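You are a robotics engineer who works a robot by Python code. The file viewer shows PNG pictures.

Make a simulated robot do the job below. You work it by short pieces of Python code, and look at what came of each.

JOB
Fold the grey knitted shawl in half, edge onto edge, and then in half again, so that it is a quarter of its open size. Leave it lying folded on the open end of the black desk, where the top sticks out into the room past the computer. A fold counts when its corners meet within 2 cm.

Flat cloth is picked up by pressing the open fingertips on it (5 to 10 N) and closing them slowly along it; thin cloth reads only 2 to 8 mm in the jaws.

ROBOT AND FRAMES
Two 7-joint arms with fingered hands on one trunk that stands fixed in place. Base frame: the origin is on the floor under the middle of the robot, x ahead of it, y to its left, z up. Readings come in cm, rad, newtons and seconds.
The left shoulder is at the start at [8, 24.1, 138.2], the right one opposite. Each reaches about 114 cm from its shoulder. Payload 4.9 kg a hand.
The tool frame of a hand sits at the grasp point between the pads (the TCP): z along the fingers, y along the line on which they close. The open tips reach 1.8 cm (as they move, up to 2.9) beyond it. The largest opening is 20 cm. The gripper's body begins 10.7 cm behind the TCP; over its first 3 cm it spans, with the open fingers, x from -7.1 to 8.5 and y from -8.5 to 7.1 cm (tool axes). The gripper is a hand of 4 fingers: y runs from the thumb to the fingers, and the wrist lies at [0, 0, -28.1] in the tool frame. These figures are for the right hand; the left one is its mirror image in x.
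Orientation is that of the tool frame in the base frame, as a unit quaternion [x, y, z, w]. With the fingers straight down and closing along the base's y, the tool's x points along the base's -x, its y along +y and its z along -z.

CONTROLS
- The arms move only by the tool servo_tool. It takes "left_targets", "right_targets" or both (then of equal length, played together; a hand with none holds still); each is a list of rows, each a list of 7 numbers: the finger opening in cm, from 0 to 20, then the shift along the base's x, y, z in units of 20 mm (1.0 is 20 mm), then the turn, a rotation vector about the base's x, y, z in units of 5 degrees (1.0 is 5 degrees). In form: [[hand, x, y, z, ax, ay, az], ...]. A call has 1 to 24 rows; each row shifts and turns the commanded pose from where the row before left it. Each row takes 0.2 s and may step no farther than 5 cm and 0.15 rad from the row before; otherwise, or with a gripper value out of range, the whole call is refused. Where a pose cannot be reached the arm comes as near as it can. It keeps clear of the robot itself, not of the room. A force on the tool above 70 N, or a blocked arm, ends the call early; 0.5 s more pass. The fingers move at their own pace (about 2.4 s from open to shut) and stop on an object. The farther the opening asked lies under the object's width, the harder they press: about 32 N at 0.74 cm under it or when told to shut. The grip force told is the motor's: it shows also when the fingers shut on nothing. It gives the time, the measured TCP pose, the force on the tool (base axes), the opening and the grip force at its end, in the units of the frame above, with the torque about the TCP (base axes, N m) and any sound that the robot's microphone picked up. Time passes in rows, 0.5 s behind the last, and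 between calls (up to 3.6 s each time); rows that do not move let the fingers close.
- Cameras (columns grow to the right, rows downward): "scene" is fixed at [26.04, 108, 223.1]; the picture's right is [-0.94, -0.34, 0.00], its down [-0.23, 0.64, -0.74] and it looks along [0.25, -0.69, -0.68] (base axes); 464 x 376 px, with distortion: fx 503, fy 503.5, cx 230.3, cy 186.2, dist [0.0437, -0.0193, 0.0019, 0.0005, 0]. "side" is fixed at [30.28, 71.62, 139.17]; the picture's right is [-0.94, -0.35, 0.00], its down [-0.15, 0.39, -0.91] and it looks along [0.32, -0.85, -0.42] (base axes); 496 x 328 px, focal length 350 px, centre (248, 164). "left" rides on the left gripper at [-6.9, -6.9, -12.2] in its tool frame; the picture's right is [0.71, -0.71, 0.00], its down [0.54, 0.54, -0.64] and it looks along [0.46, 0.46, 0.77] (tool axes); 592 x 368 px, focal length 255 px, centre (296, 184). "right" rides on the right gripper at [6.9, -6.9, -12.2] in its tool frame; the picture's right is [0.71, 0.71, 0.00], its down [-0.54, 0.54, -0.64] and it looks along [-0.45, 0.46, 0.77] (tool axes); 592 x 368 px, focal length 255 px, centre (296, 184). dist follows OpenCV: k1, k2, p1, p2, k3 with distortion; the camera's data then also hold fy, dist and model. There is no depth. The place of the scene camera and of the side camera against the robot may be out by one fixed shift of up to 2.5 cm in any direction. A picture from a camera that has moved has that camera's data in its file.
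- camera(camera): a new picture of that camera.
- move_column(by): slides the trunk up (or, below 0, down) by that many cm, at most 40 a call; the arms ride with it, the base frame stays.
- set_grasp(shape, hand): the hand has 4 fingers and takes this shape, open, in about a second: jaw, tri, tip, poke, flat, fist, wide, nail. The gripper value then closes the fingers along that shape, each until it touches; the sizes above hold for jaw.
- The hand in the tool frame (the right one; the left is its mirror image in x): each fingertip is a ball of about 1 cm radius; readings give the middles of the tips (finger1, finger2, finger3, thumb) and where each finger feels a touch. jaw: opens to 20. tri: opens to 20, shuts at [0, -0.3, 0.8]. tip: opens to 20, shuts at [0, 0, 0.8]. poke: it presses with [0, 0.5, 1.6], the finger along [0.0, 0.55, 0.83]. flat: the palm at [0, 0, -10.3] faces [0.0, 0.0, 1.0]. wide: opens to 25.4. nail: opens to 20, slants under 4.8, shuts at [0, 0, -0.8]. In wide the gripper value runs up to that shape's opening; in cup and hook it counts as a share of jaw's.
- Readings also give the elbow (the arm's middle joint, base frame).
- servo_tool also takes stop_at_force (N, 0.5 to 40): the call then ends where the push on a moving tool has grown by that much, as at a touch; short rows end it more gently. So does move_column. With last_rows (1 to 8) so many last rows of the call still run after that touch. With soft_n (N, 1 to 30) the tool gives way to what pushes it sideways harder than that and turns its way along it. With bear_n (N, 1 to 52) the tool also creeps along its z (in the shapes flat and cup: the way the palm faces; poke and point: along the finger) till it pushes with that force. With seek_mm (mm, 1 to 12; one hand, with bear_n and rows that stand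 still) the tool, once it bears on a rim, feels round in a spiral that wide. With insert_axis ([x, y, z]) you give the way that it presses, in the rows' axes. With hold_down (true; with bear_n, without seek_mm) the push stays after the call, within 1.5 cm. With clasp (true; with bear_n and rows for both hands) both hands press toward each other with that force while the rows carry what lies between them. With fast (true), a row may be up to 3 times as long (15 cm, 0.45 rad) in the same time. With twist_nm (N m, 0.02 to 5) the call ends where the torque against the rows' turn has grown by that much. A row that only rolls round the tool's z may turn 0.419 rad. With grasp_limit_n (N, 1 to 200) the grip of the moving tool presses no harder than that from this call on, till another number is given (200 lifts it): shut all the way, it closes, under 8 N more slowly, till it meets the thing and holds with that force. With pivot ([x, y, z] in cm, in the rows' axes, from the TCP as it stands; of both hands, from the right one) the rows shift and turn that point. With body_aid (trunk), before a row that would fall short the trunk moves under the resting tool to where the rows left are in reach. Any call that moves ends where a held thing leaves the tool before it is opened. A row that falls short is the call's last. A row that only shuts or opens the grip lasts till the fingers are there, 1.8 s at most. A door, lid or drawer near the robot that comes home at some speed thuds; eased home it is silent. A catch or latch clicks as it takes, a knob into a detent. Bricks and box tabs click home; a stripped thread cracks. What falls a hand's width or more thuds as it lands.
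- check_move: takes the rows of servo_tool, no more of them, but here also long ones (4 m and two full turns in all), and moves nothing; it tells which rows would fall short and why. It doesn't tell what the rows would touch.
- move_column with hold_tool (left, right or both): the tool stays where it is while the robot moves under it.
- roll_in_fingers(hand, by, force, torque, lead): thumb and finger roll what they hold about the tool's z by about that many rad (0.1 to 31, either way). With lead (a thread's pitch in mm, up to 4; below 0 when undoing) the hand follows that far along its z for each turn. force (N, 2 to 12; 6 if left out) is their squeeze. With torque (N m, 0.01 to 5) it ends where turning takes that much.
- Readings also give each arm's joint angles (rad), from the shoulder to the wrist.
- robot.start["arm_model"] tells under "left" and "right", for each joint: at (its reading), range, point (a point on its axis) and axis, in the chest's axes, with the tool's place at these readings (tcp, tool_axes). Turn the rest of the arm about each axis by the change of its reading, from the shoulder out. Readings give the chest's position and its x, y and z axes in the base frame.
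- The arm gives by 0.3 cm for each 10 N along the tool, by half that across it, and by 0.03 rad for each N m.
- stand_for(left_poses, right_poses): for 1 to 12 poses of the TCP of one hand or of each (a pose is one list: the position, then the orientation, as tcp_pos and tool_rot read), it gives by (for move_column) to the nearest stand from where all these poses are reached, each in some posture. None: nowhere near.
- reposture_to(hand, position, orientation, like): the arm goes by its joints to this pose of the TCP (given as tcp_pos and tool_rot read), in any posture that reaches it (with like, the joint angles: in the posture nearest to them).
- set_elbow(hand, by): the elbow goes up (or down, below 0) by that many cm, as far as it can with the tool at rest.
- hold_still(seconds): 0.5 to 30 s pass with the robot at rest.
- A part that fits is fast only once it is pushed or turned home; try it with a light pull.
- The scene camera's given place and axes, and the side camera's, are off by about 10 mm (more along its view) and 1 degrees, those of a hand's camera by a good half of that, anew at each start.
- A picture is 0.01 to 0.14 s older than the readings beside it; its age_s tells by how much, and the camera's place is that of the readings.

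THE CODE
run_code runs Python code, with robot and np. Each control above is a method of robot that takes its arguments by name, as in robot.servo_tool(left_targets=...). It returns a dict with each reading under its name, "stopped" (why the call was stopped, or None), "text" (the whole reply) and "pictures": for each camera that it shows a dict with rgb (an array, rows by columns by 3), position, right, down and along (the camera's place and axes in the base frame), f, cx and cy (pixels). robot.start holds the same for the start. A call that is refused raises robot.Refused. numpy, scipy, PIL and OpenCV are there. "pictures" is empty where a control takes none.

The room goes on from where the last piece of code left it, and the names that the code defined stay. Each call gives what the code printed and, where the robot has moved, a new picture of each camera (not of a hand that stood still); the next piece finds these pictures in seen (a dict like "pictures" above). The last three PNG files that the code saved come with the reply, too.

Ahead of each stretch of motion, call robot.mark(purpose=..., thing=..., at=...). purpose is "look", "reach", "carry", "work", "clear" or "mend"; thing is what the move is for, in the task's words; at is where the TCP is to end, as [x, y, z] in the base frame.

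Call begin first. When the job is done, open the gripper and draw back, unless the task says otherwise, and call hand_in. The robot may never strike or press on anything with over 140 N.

Request:
begin()

```text
The code runs in /workdir/runs/start0.
t: 0.0
left_tcp_pos: [74.29, 25.96, 119.03]
left_tool_rot: [0.0, 1.0, 0.0, 0.0]
left_ft_force: [0.4, 0.3, -0.7]
left_wrist_torque: [0.01, 0.01, 0.0]
left_gripper_width: 19.96
left_finger_force: 0.2
left_shape: jaw
left_fingertips: [[-10.94, -0.01, 0.85], [0.0, 10.96, 0.81], [10.96, 0.01, 0.78], [-0.05, -10.93, 0.78]]
left_joint angles: [-0.639, 1.356, 1.117, 1.588, -1.335, -2.016, 0.726]
left_elbow: [45.61, 0.99, 130.42]
right_tcp_pos: [69.63, -42.18, 115.31]
right_tool_rot: [0.0, 1.0, 0.001, -0.001]
right_ft_force: [-0.1, -1.2, 0.2]
right_wrist_torque: [0.02, 0.02, 0.0]
right_gripper_width: 19.97
right_finger_force: 0.1
right_shape: jaw
right_fingertips: [[10.87, -0.04, 0.85], [0.0, 10.85, 0.8], [-10.91, 0.06, 0.7], [-0.04, -10.95, 0.81]]
right_joint angles: [0.995, 1.278, -1.134, 1.679, 1.293, -2.016, -1.016]
right_elbow: [34.85, -58.31, 126.94]
trunk travel left (down, up): [-40.0, 44.0]
chest position: [0.64, -0.23, 138.11]
chest axes: [[1.0, 0.0, -0.0052], [0.0, 1.0, 0.0021], [0.0052, -0.0021, 1.0]]
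at 0 s; pictures: scene, right, left, side
```

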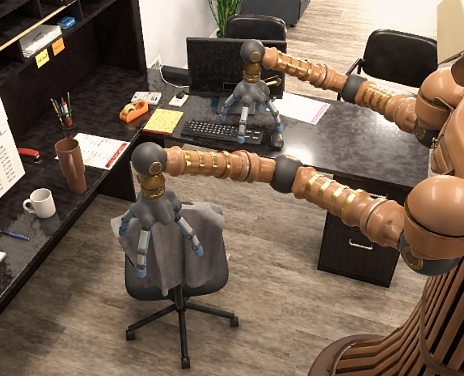

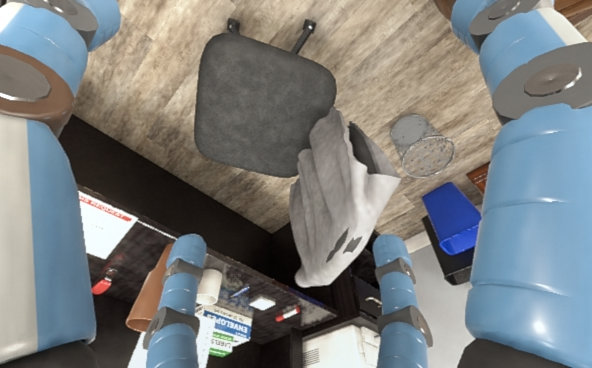

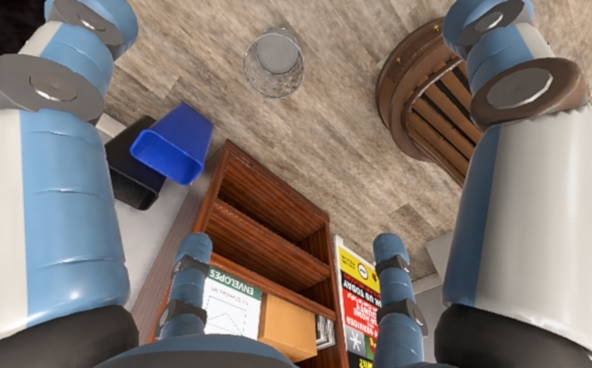

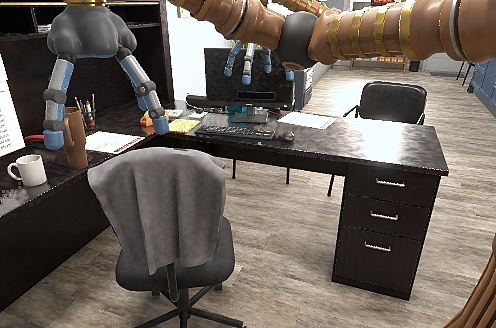

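```python
import numpy as np, cv2, os
from PIL import Image
P=robot.start['pictures']
for k,v in P.items():
    print(k,{a:(b if a!='rgb' else b.shape) for a,b in v.items()})
print(robot.start['arm_model'])
def save(name,rgb,s=3,box=None):
    if box is not None:
        rgb=rgb[box[1]:box[3],box[0]:box[2]]
    im=cv2.resize(np.ascontiguousarray(rgb),None,fx=s,fy=s,interpolation=cv2.INTER_CUBIC)
    Image.fromarray(im).save(name)
save('scene.png',P['scene']['rgb']);save('side.png',P['side']['rgb']);save('right.png',P['right']['rgb'],2.5)
print(os.getcwd())
```

```text
scene {'position': array([ 26.04, 108.  , 223.1 ]), 'right': array([-0.9419, -0.336 ,  0.    ]), 'down': array([-0.2273,  0.6371, -0.7365]), 'along': array([ 0.2475, -0.6936, -0.6765]), 'f': 503.0, 'cx': 230.3, 'cy': 186.2, 'fy': 503.5, 'dist': array([ 0.0437, -0.0193,  0.0019,  0.0005,  0.    ]), 'model': 'radial', 'age_s': 0.09, 'rgb': (376, 464, 3)}
right {'position': array([ 62.49, -49.05, 127.47]), 'right': array([-0.7076,  0.7066,  0.0015]), 'down': array([0.5425, 0.5419, 0.6419]), 'along': array([ 0.4527,  0.455 , -0.7668]), 'f': 254.8, 'cx': 296.0, 'cy': 184.0, 'age_s': 0.107, 'rgb': (368, 592, 3)}
left {'position': array([ 81.23,  19.21, 131.32]), 'right': array([-7.070e-01, -7.072e-01,  3.000e-04]), 'down': array([-0.5409,  0.5411,  0.644 ]), 'along': array([-0.4557,  0.4551, -0.7651]), 'f': 254.8, 'cx': 296.0, 'cy': 184.0, 'age_s': 0.106, 'rgb': (368, 592, 3)}
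side {'position': array([ 30.28,  71.62, 139.17]), 'right': array([-0.9361, -0.3516,  0.    ]), 'down': array([-0.1481,  0.3942, -0.907 ]), 'along': array([ 0.3189, -0.8491, -0.4211]), 'f': 350.0, 'cx': 248.0, 'cy': 164.0, 'age_s': 0.11, 'rgb': (328, 496, 3)}
{'left': {'at': [-0.63862, 1.35612, 1.11684, 1.58755, -1.33605, -2.01551, 0.72588], 'range': [[-1.8675, 1.8675], [-1.15192, 2.16421], [-2.56563, 2.56563], [0.03491, 2.56563], [-2.86234, 2.86234], [-2.00713, 2.00713], [-3.00197, 3.00197]], 'point': [[7.22, 24.4, 11.03], [7.28, 24.38, 0.0], [17.82, 16.56, -2.78], [44.93, 1.08, -7.5], [56.09, 7.65, -2.6], [72.8, 26.64, 9.57], [72.86, 26.61, 2.57]], 'axis': [[-0.0052, 0.0021, 1.0], [-0.5961, -0.8029, -0.0014], [-0.7856, 0.5828, 0.2077], [-0.1123, -0.4644, 0.8785], [-0.5952, -0.6765, -0.4337], [0.7477, -0.6639, 0.0094], [-0.0096, 0.0034, 0.9999]], 'slides': [False, False, False, False, False, False, False], 'tcp': [73.07, 26.54, -18.5], 'tool_axes': [[-1.0, 0.0001, -0.0096], [0.0002, 1.0, -0.0034], [0.0096, -0.0034, -0.9999]]}, 'right': {'at': [0.99449, 1.27828, -1.13499, 1.67866, 1.29364, -2.01603, -1.01665], 'range': [[-1.8675, 1.8675], [-1.15192, 2.16421], [-2.56563, 2.56563], [0.03491, 2.56563], [-2.86234, 2.86234], [-2.00713, 2.00713], [-3.00197, 3.00197]], 'point': [[7.22, -23.78, 11.13], [7.28, -23.81, 0.1], [14.3, -34.59, -3.71], [34.09, -58.11, -10.91], [46.69, -54.95, -6.14], [68.12, -41.56, 6.1], [68.18, -41.59, -0.9]], 'axis': [[0.0052, -0.0021, -1.0], [-0.8385, -0.5449, -0.0032], [0.5232, -0.8035, -0.284], [-0.2161, -0.4475, 0.8678], [0.7632, 0.4769, 0.436], [0.5265, -0.8501, 0.0082], [0.0093, -0.0038, -0.9999]], 'slides': [False, False, False, False, False, False, False], 'tcp': [68.38, -41.67, -21.97], 'tool_axes': [[-1.0, -0.0003, -0.0093], [-0.0003, 1.0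, -0.0038], [0.0093, -0.0038, -0.9999]]}}
/workdir/runs/start0
at 0 s; pictures: scene.png, side.png, right.png
```

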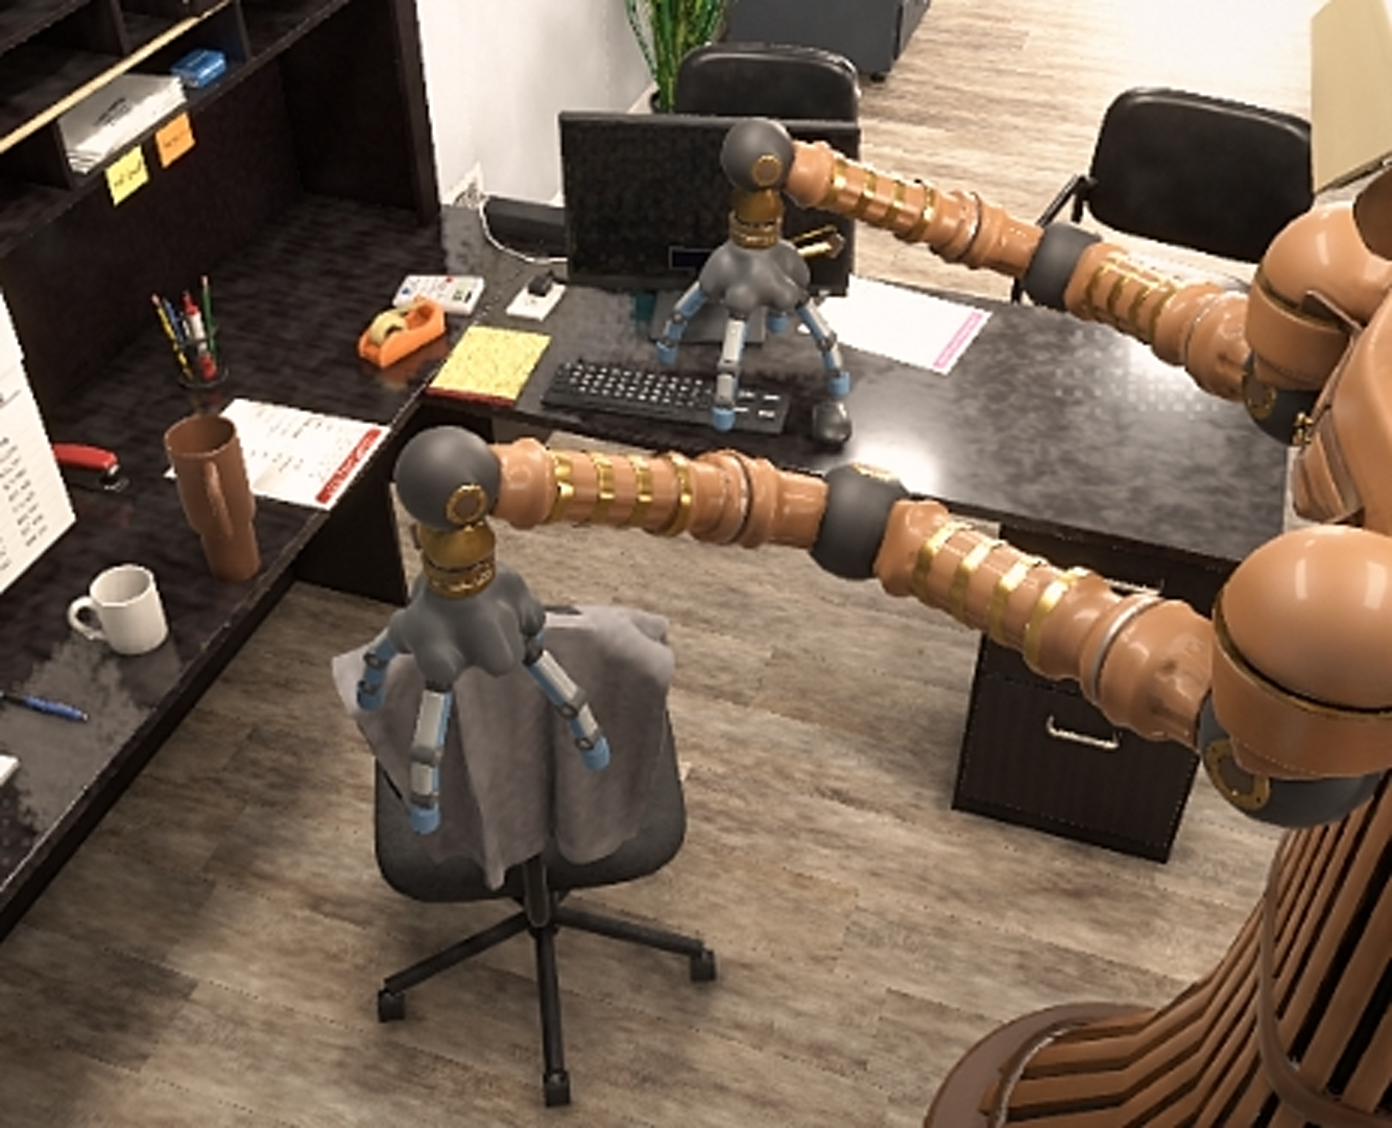

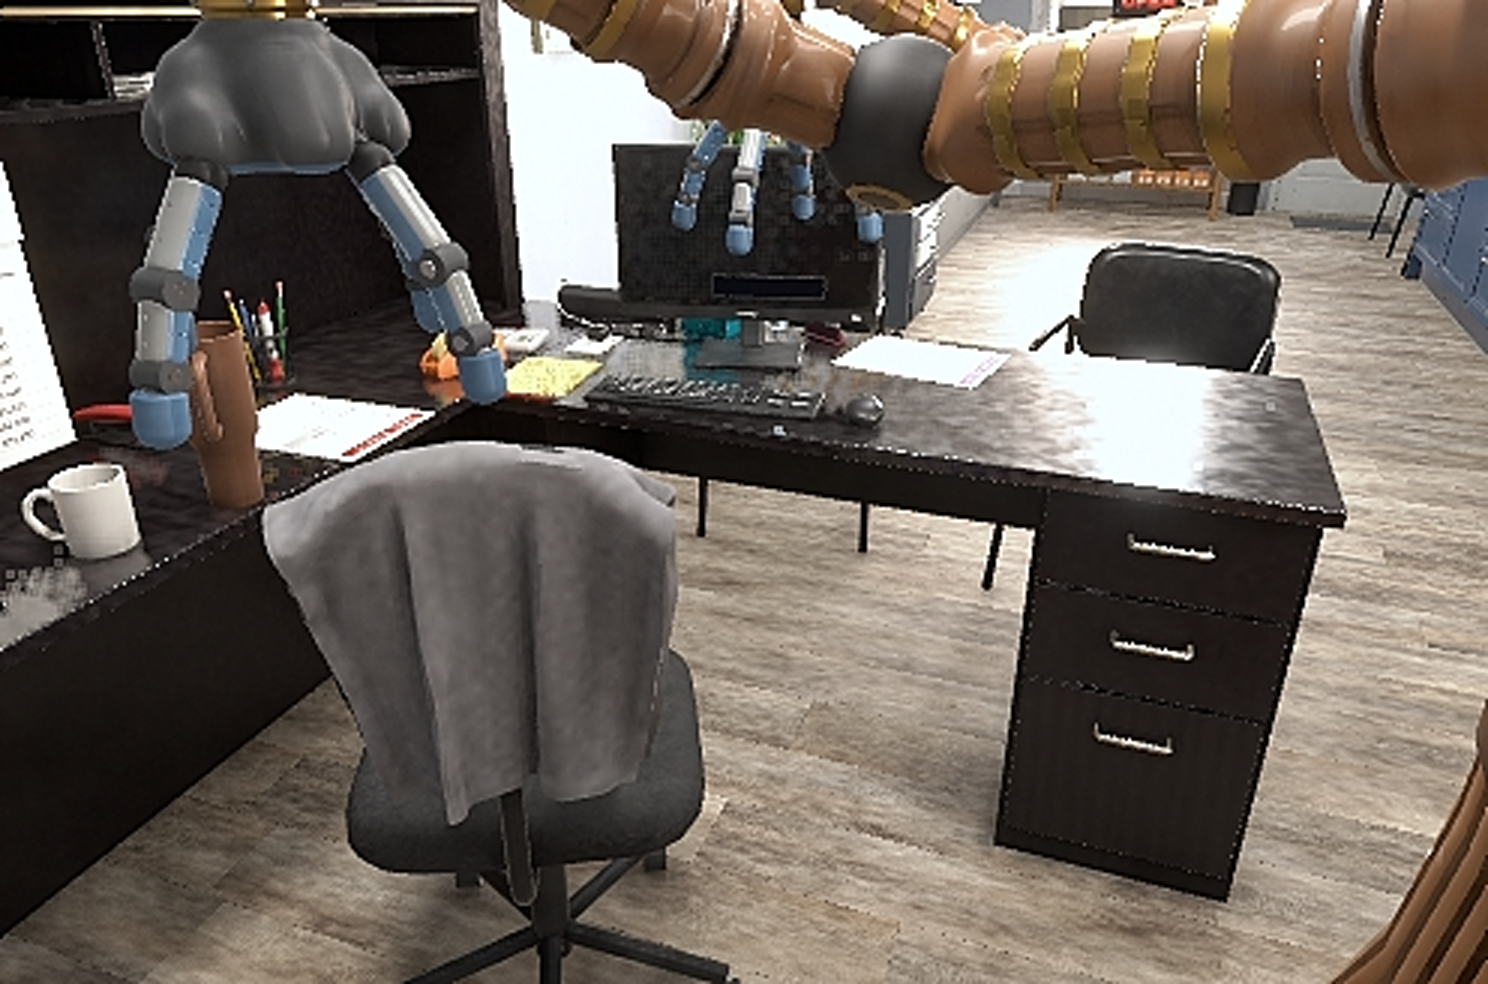

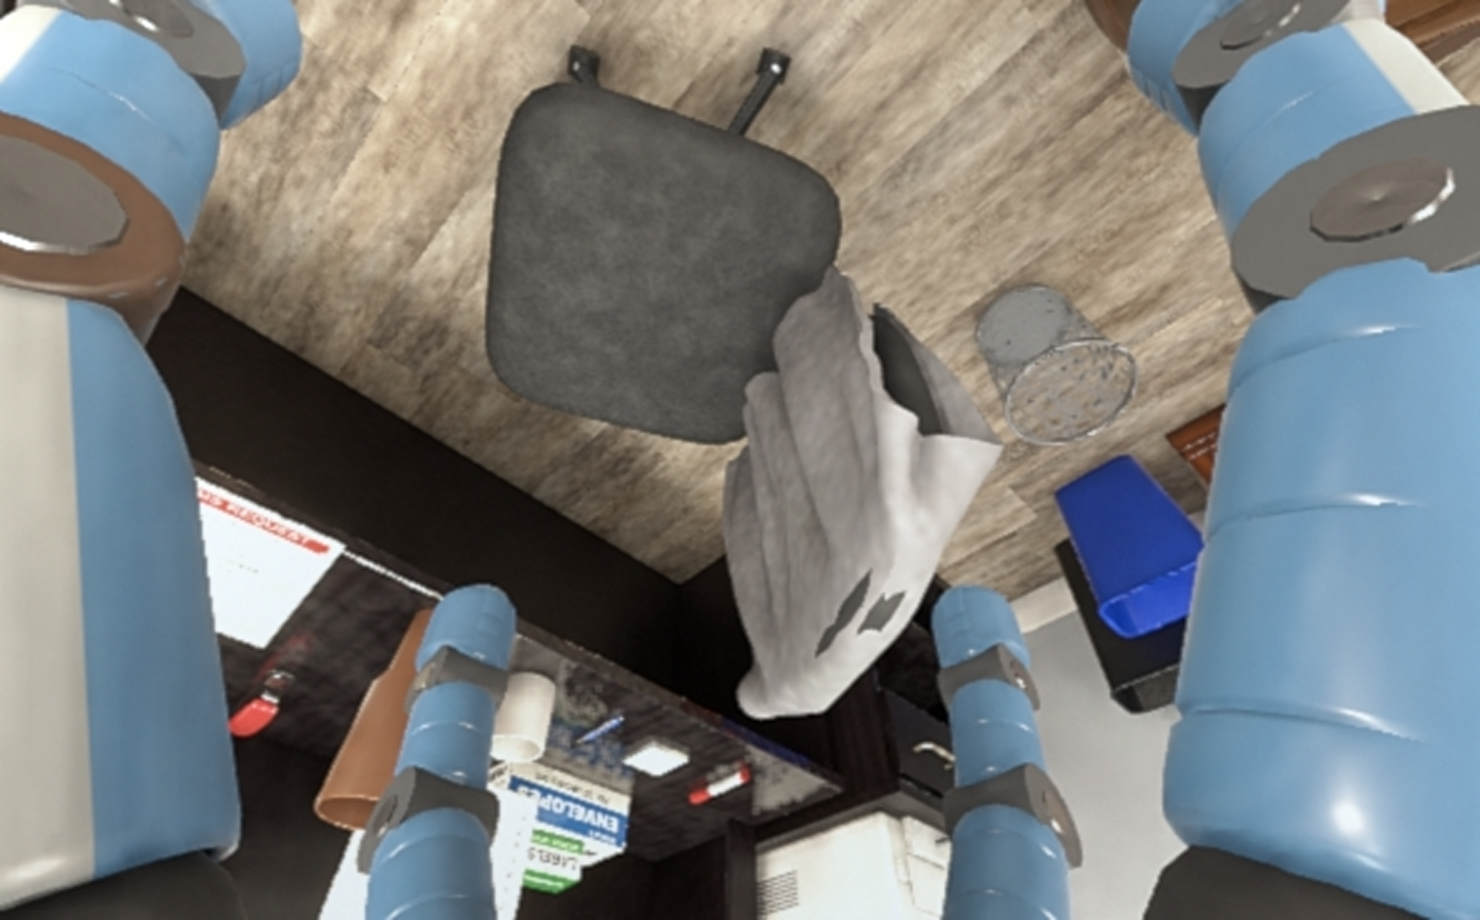

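```python
def ray(c,u,v):
    fx=c['f'];fy=c.get('fy',fx)
    if 'dist' in c:
        K=np.array([[fx,0,c['cx']],[0,fy,c['cy']],[0,0,1]])
        x,y=cv2.undistortPoints(np.array([[[u,v]]],float),K,np.array(c['dist']))[0,0]
    else:
        x=(u-c['cx'])/fx;y=(v-c['cy'])/fy
    d=np.array(c['along'])+x*np.array(c['right'])+y*np.array(c['down'])
    return np.array(c['position'],float),d/np.linalg.norm(d)
def onz(c,u,v,z):
    o,d=ray(c,u,v);return o+d*(z-o[2])/d[2]
def proj(c,p):
    p=np.atleast_2d(np.array(p,float))-c['position']
    X=np.stack([p@c['right'],p@c['down'],p@c['along']],1)
    x=X[:,0]/X[:,2];y=X[:,1]/X[:,2]
    if 'dist' in c:
        k1,k2,p1,p2,k3=c['dist'];r2=x*x+y*y;f=1+k1*r2+k2*r2*r2+k3*r2**3
        x,y=x*f+2*p1*x*y+p2*(r2+2*x*x),y*f+p1*(r2+2*y*y)+2*p2*x*y
    return np.stack([c['cx']+c['f']*x,c['cy']+c.get('fy',c['f'])*y],1).squeeze()
def tri(*obs):
    A=np.zeros((3,3));b=np.zeros(3);R=[]
    for c,u,v in obs:
        o,d=ray(c,u,v);M=np.eye(3)-np.outer(d,d);A+=M;b+=M@o;R.append((M,o))
    p=np.linalg.solve(A,b)
    return p.round(1),[round(float(np.linalg.norm(M@(p-o))),2) for M,o in R]
np.set_printoptions(suppress=True,precision=2,linewidth=150)
S,D,Rr,L=P['scene'],P['side'],P['right'],P['left']
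def px(u,v,s): return ((u+.5)/s-.5,(v+.5)/s-.5)
print('paper corner near right',tri((S,*px(947,374,3)),(D,*px(975,389,3))))
print('paper corner far right',tri((S,*px(992,312,3)),(D,*px(1012,353,3))))
print('drawer btm left',tri((S,*px(953,808,3)),(D,*px(996,843,3))))
print('drawer btm right',tri((S,*px(1167,861,3)),(D,*px(1227,900,3))))
print('yellow pad',tri((S,*px(551,336,3)),(D,*px(602,364,3))))
print('red paper corner',tri((S,*px(330,509,3)),(D,*px(347,461,3)),(Rr,*px(345,545,2.5))))
print('shawl left tip',tri((S,*px(333,660,3)),(D,*px(265,512,3)),(Rr,*px(745,705,2.5))))
print('shawl right tip',tri((S,*px(673,655,3)),(D,*px(675,510,3)),(Rr,*px(1002,447,2.5))))
print('shawl bottom tip',tri((S,*px(495,888,3)),(D,*px(452,824,3))))
print('dark spot',tri((S,*px(563,622,3)),(D,*px(548,457,3)),(Rr,*px(882,612,2.5))))
for z in (74,76,78):
  print(z,[onz(D,*px(u,v,3),z) for u,v in [(1345,514),(1302,379),(1030,349),(640,434),(865,410),(975,389),(1012,353),(833,364)]])
# fingertips
for h in ('left','right'):
    t=np.array(robot.start[h+'_tcp_pos']);
    for f in robot.start[h+'_fingertips']:
        p=t+np.array([-f[0],f[1],-f[2]])
        print(h,p,(proj(S,p)+.5)*3,(proj(D,p)+.5)*3)
```

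```text
paper corner near right (array([ 52.6, -88.4,  84.2]), [1.02, 1.02])
paper corner far right (array([  49.3, -106.4,   85.3]), [0.97, 0.97])
drawer btm left (array([ 37.3, -47.1,  32.1]), [0.22, 0.22])
drawer btm right (array([  4.8, -53.9,  25.6]), [0.9, 0.9])
yellow pad (array([115.3, -79.7,  83.4]), [2.06, 2.06])
red paper corner (array([137. , -41.2,  74.8]), [3.5, 2.93, 1.07])
shawl left tip (array([110.3,   0.1,  90.2]), [2.48, 2.58, 0.78])
shawl right tip (array([ 70.4, -13.5,  91.1]), [2.44, 2.42, 1.21])
shawl bottom tip (array([84.2, 11.5, 68.8]), [2.2, 2.2])
dark spot (array([ 83.7, -10.4,  96.2]), [2.82, 2.76, 0.86])
74 [array([ -2.21, -83.  ,  74.  ]), array([  -2.36, -146.22,   74.  ]), array([  48.98, -147.71,   74.  ]), array([104.38, -75.59,  74.  ]), array([  71.99, -100.06,   74.  ]), array([  55.56, -118.26,   74.  ]), array([  52.12, -143.55,   74.  ]), array([  84.71, -123.47,   74.  ])]
76 [array([ -1.21, -78.26,  76.  ]), array([  -1.36, -139.53,   76.  ]), array([  48.4 , -140.98,   76.  ]), array([102.1 , -71.07,  76.  ]), array([ 70.71, -94.79,  76.  ]), array([  54.79, -112.43,   76.  ]), array([  51.45, -136.95,   76.  ]), array([  83.04, -117.48,   76.  ])]
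78 [array([ -0.22, -73.51,  78.  ]), array([  -0.36, -132.85,   78.  ]), array([  47.83, -134.25,   78.  ]), array([ 99.83, -66.56,  78.  ]), array([ 69.43, -89.52,  78.  ]), array([  54.01, -106.6 ,   78.  ]), array([  50.78, -130.35,   78.  ]), array([  81.37, -111.49,   78.  ])]
left [ 85.23  25.95 118.18] [393.46 682.83] [175.19 379.  ]
left [ 74.29  36.92 118.22] [445.63 800.75] [163.57 469.52]
left [ 63.33  25.97 118.25] [609.07 742.04] [476.5  422.75]
left [ 74.34  15.03 118.25] [546.35 632.05] [429.4  347.52]
right [ 58.76 -42.22 114.46] [852.19 371.98] [866.33 252.3 ]
right [ 69.63 -31.33 114.51] [740.45 403.97] [739.43 264.71]
right [ 80.54 -42.12 114.61] [685.36 337.65] [685.23 237.26]
right [ 69.67 -53.13 114.5 ] [792.92 308.87] [802.44 227.61]
at 0 s; pictures: none, as the robot has not moved
```

```python
def crop(name,c,box,s=8,grid=10,gamma=1.0,pts=None):
    rgb=c['rgb'] if isinstance(c,dict) else c
    a=rgb[box[1]:box[3],box[0]:box[2]].astype(np.float32)/255
    a=(a**gamma*255).astype(np.uint8)
    im=cv2.resize(a,None,fx=s,fy=s,interpolation=cv2.INTER_CUBIC)
    if grid:
        for u in range((box[0]//grid+1)*grid,box[2],grid):
            x=int((u-box[0]+.5)*s);cv2.line(im,(x,0),(x,8),(255,255,0),1);cv2.putText(im,str(u),(x-12,20),0,.4,(255,255,0),1)
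            for v in range((box[1]//grid+1)*grid,box[3],grid):
                cv2.circle(im,(x,int((v-box[1]+.5)*s)),1,(0,255,0),-1)
        for v in range((box[1]//grid+1)*grid,box[3],grid):
            y=int((v-box[1]+.5)*s);cv2.line(im,(0,y),(8,y),(255,255,0),1);cv2.putText(im,str(v),(10,y+4),0,.4,(255,255,0),1)
    if pts is not None:
        for u,v in np.atleast_2d(pts):
            cv2.drawMarker(im,(int((u-box[0]+.5)*s),int((v-box[1]+.5)*s)),(255,0,0),cv2.MARKER_CROSS,10,1)
    Image.fromarray(im).save(name)
crop('a.png',S,(100,180,250,376),7,gamma=.7)
crop('b.png',S,(120,70,340,190),7,gamma=.7)
crop('c.png',D,(130,50,350,170),7,gamma=.7)
```

```text
at 0 s; pictures: a.png, b.png, c.png
```

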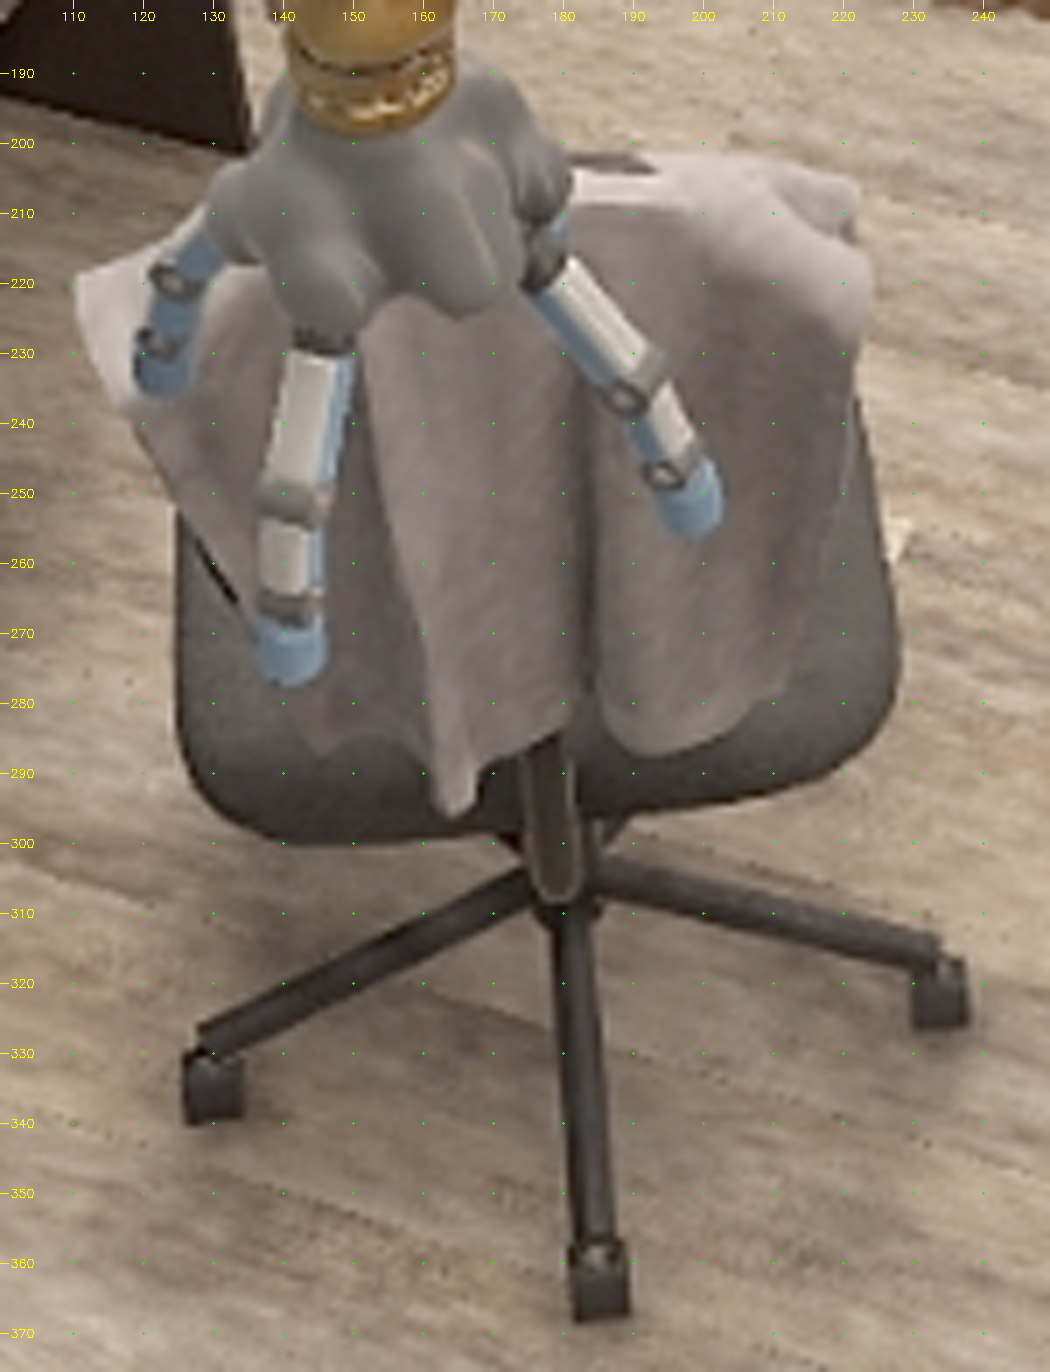

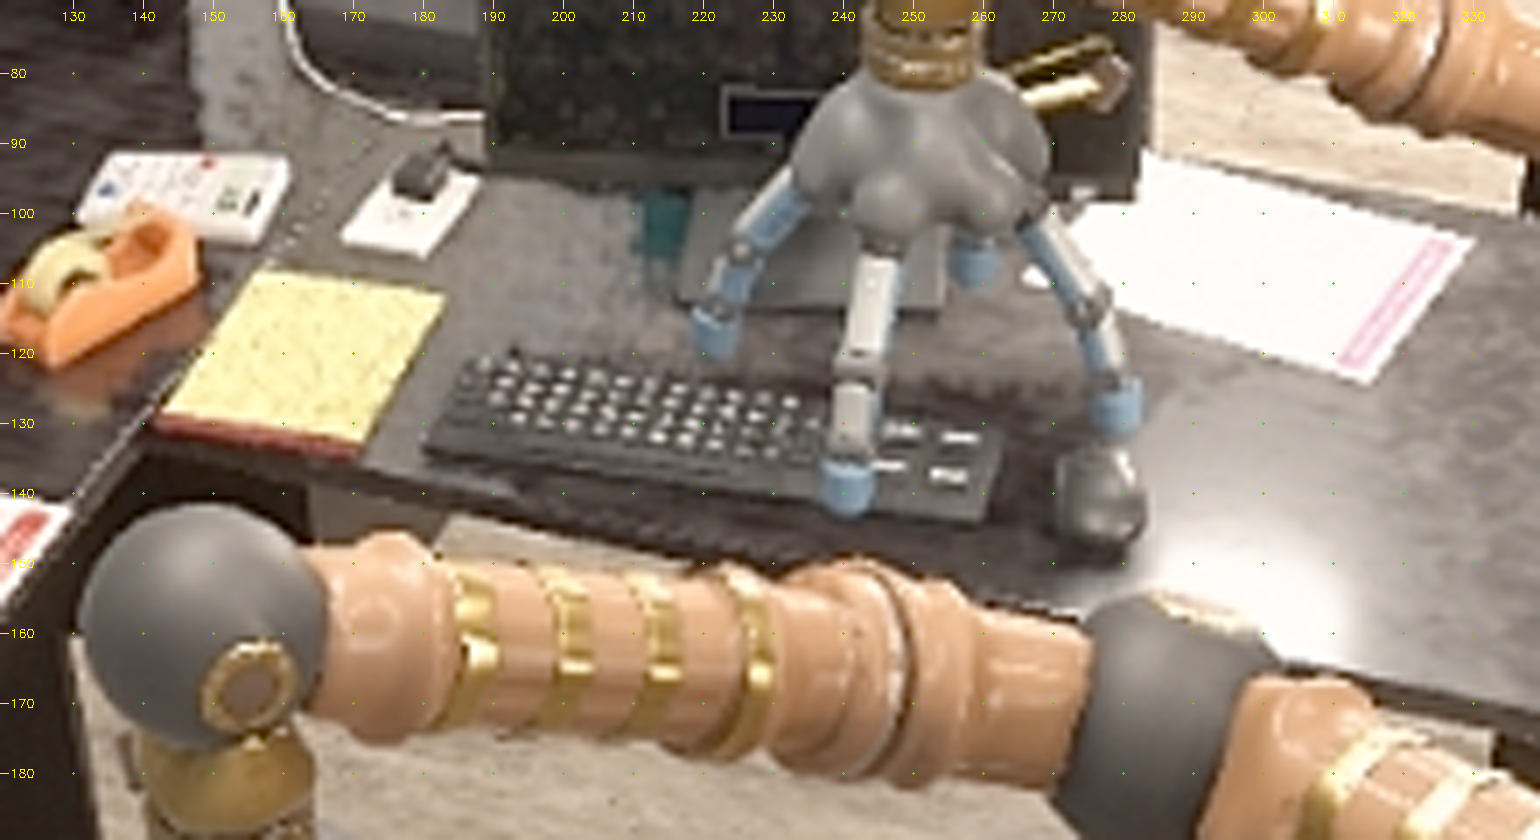

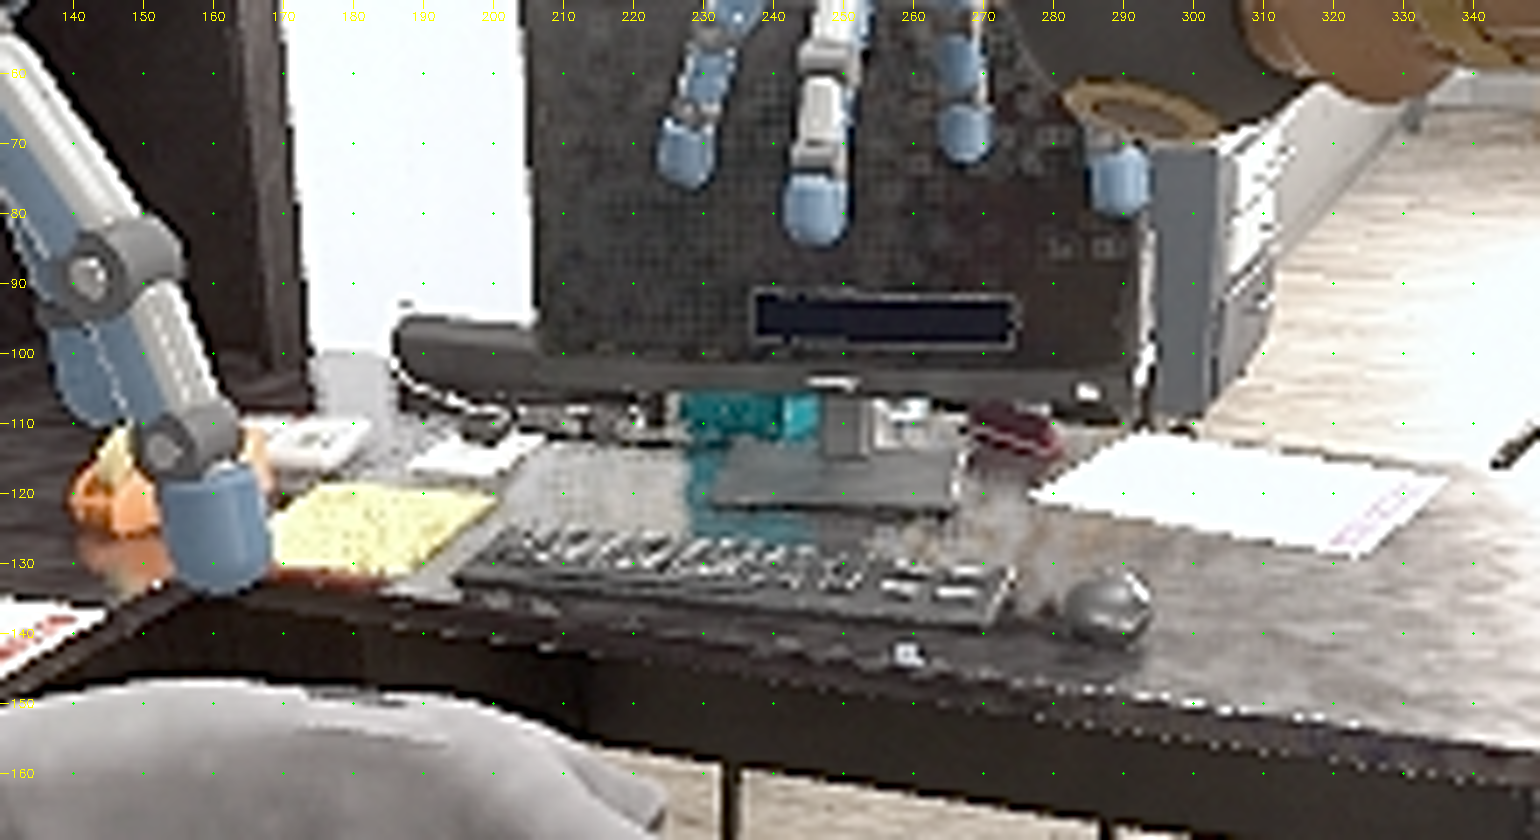

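```python
crop('a.png',D,(30,90,250,328),6,gamma=.7)
crop('b.png',Rr,(270,90,420,300),7,gamma=.9)
crop('c.png',D,(300,90,470,310),6,gamma=.5)
```

```text
at 0 s; pictures: a.png, b.png, c.png
```

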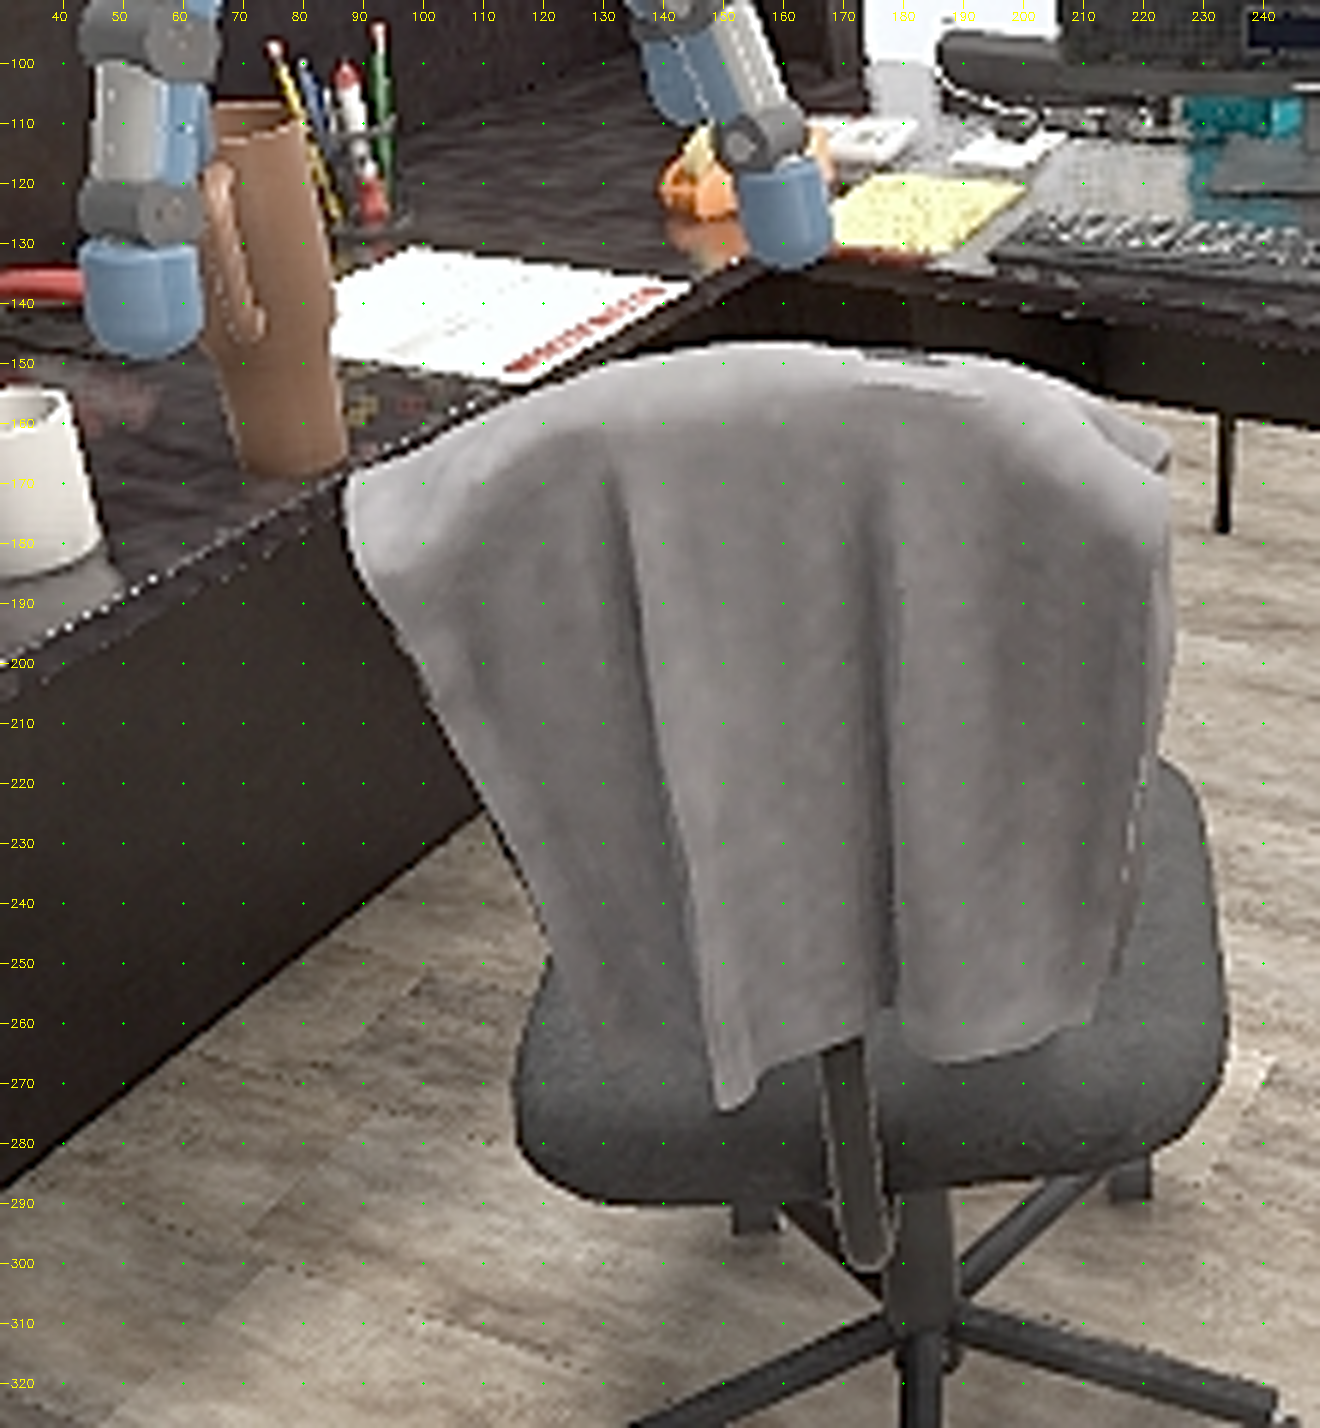

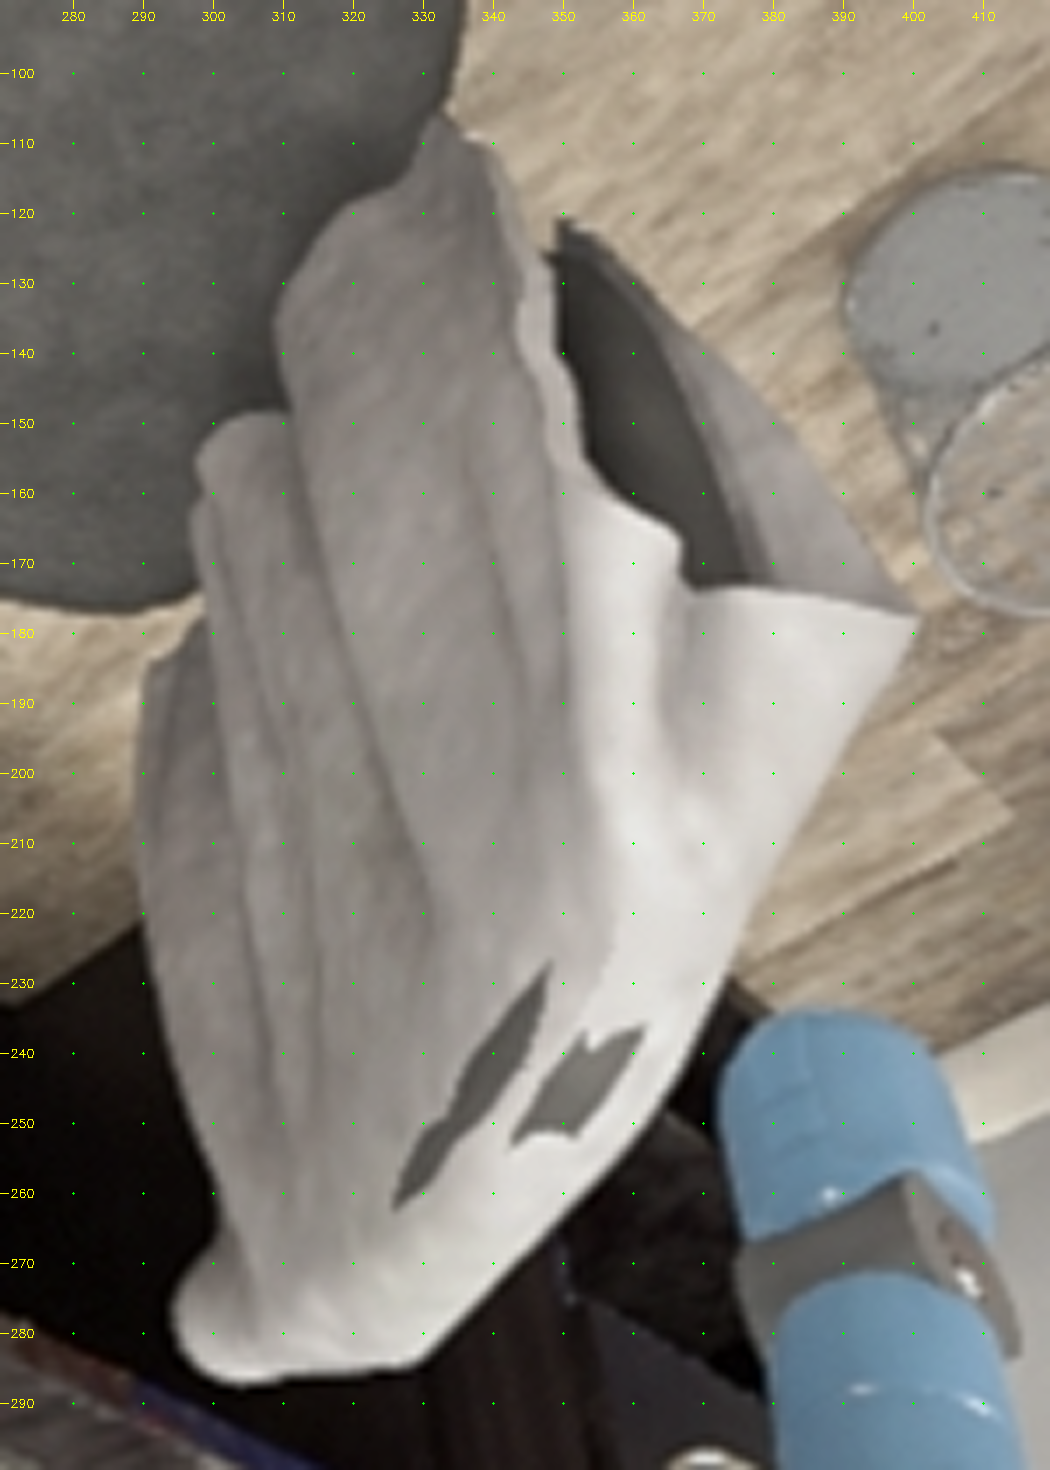

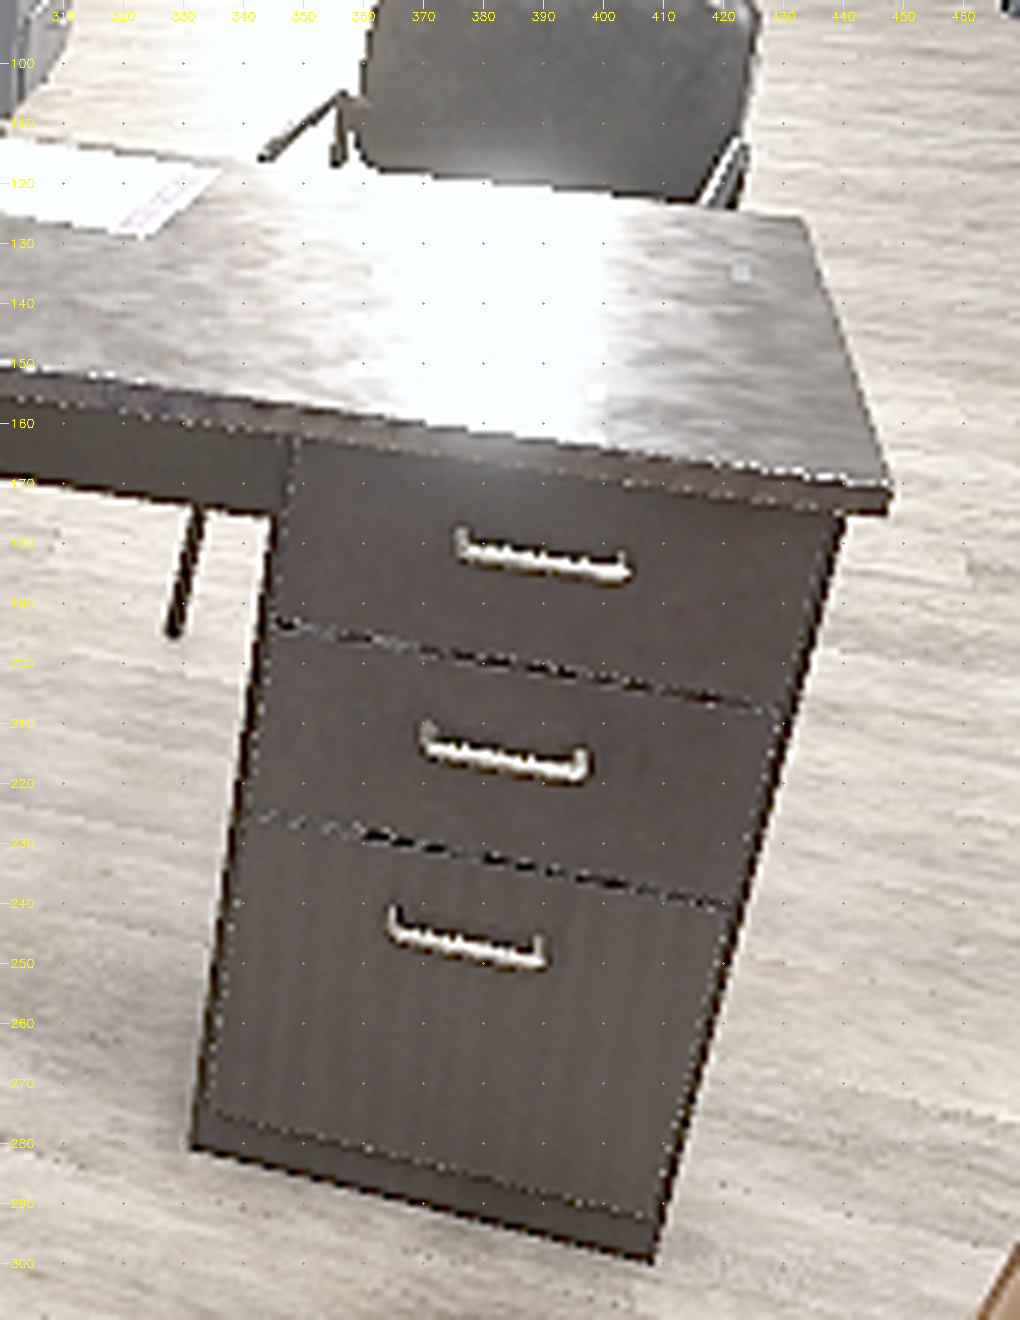

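```python
from scipy.optimize import least_squares
from scipy.spatial.transform import Rotation as Rot
def adj(c,p):
    c=dict(c);R=Rot.from_rotvec(np.radians(p[3:6])).as_matrix()
    c['position']=np.array(c['position'])+p[:3]
    for k in('right','down','along'):c[k]=R@np.array(c[k])
    return c
lt=np.array(robot.start['left_tcp_pos']);rt=np.array(robot.start['right_tcp_pos'])
def ft(t,dx,dy):return t+np.array([dx*10.93,dy*10.93,-.8])
known=[('scene',ft(lt,1,0),(123,232.5)),('scene',ft(lt,0,1),(141.2,273)),('scene',ft(lt,-1,0),(198.6,251.5)),
('scene',ft(rt,1,0),(221.7,117)),('scene',ft(rt,0,1),(240.7,139)),('scene',ft(rt,-1,0),(279.2,128)),('scene',ft(rt,0,-1),(258.7,107)),
('side',ft(lt,0,1),(53.2,140)),('side',ft(lt,-1,0),(160.5,125.5)),('side',ft(rt,1,0),(227.7,72)),('side',ft(rt,0,1),(246.3,79.7)),('side',ft(rt,-1,0),(289.6,75.5)),('side',ft(rt,0,-1),(267.5,68.8))]
common=[('desk',{'scene':(315.2,124.3),'side':(323.7,129.2)}),('desk',{'scene':(330.2,103.5),'side':(336.7,117.6)}),('desk',{'scene':(265.5,109.3),'side':(276.7,120.3)}),
(None,{'scene':(183,111.7),'side':(200.7,120.5)}),(None,{'scene':(259.7,144),'side':(271.2,139)}),
('floor',{'scene':(317.3,269),'side':(331.3,280.7)}),('floor',{'scene':(388.7,286.7),'side':(408.5,300.2)}),
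(None,{'scene':(164.6,296),'side':(151.3,274.7)}),('desk',{'scene':(109.7,169.3),'side':(115.3,153.3),'right':(137.7,217.7)})]
def calib():
    X0=[tri(*[(P[k],*uv) for k,uv in o.items()])[0] for _,o in common]
    def res(x):
        C={'scene':adj(S,x[:6]),'side':adj(D,x[6:12]),'right':adj(Rr,x[12:18])};zd=x[18];dz=x[19]
        r=[]
        for k,p,uv in known:r+=list((proj(C[k],p+[0,0,dz])-uv)/.6)
        for i,(t,o) in enumerate(common):
            p=x[20+3*i:23+3*i]
            for k,uv in o.items():r+=list((proj(C[k],p)-uv)/.7)
            if t=='desk':r.append((p[2]-zd)/.1)
            if t=='floor':r.append(p[2]/.5)
        r+=list(x[:3]/2)+list(x[3:6]/1)+list(x[6:9]/2)+list(x[9:12]/1)+list((x[:3]-x[6:9])/1.4)+list(x[12:15]/.5)+list(x[15:18]/.5)+[(dz-.3)/.4]
        return np.array(r)
    s=least_squares(res,np.r_[np.zeros(18),76,0,np.ravel(X0)]);return s
s=calib();print(s.x[:20]);print(s.x[20:].reshape(-1,3));print(s.fun)
```

```text
[ 0.81 -0.5  -3.72 -1.43 -0.4  -0.95  1.29  0.17 -2.29 -0.14  0.06 -0.52 -0.02  0.31  0.01  0.28  0.01  0.4  76.47  0.53]
[[  53.98 -106.29   76.46]
 [  50.24 -128.42   76.47]
 [  81.31 -111.84   76.47]
 [ 120.91  -95.36   76.85]
 [  75.35  -80.64   77.1 ]
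 [  38.86  -80.35    0.05]
 [   0.23  -80.53   -0.04]
 [  88.35    3.27   60.35]
 [ 134.48  -41.39   76.47]]
[ 0.81  0.43  0.86 -0.74 -1.49  0.9   0.6   0.2   0.41 -0.23 -0.78 -0.26 -0.65  0.46  0.02 -0.16 -0.28  0.3   0.48 -0.73  0.5  -0.01 -0.34  0.49
 -0.19 -0.62 -0.24  0.17  0.26 -0.34 -0.05  0.28 -0.17 -0.31  0.4   0.05  0.05 -0.06 -0.06  0.11  0.01  0.6  -0.17 -0.65  0.16  0.34 -0.02 -0.35
  0.02 -0.03 -0.44  0.02  0.46  0.1   0.04  0.41 -0.03 -0.4  -0.08  0.43 -0.35 -0.35  0.24 -1.17 -0.33  1.26  0.21  0.19  0.13 -0.02  0.41 -0.25
 -1.86 -1.43 -0.4  -0.95  0.64  0.09 -1.14 -0.14  0.06 -0.52 -0.34 -0.48 -1.02 -0.05  0.62  0.02  0.56  0.02  0.79  0.57]
at 0 s; pictures: none, as the robot has not moved
```

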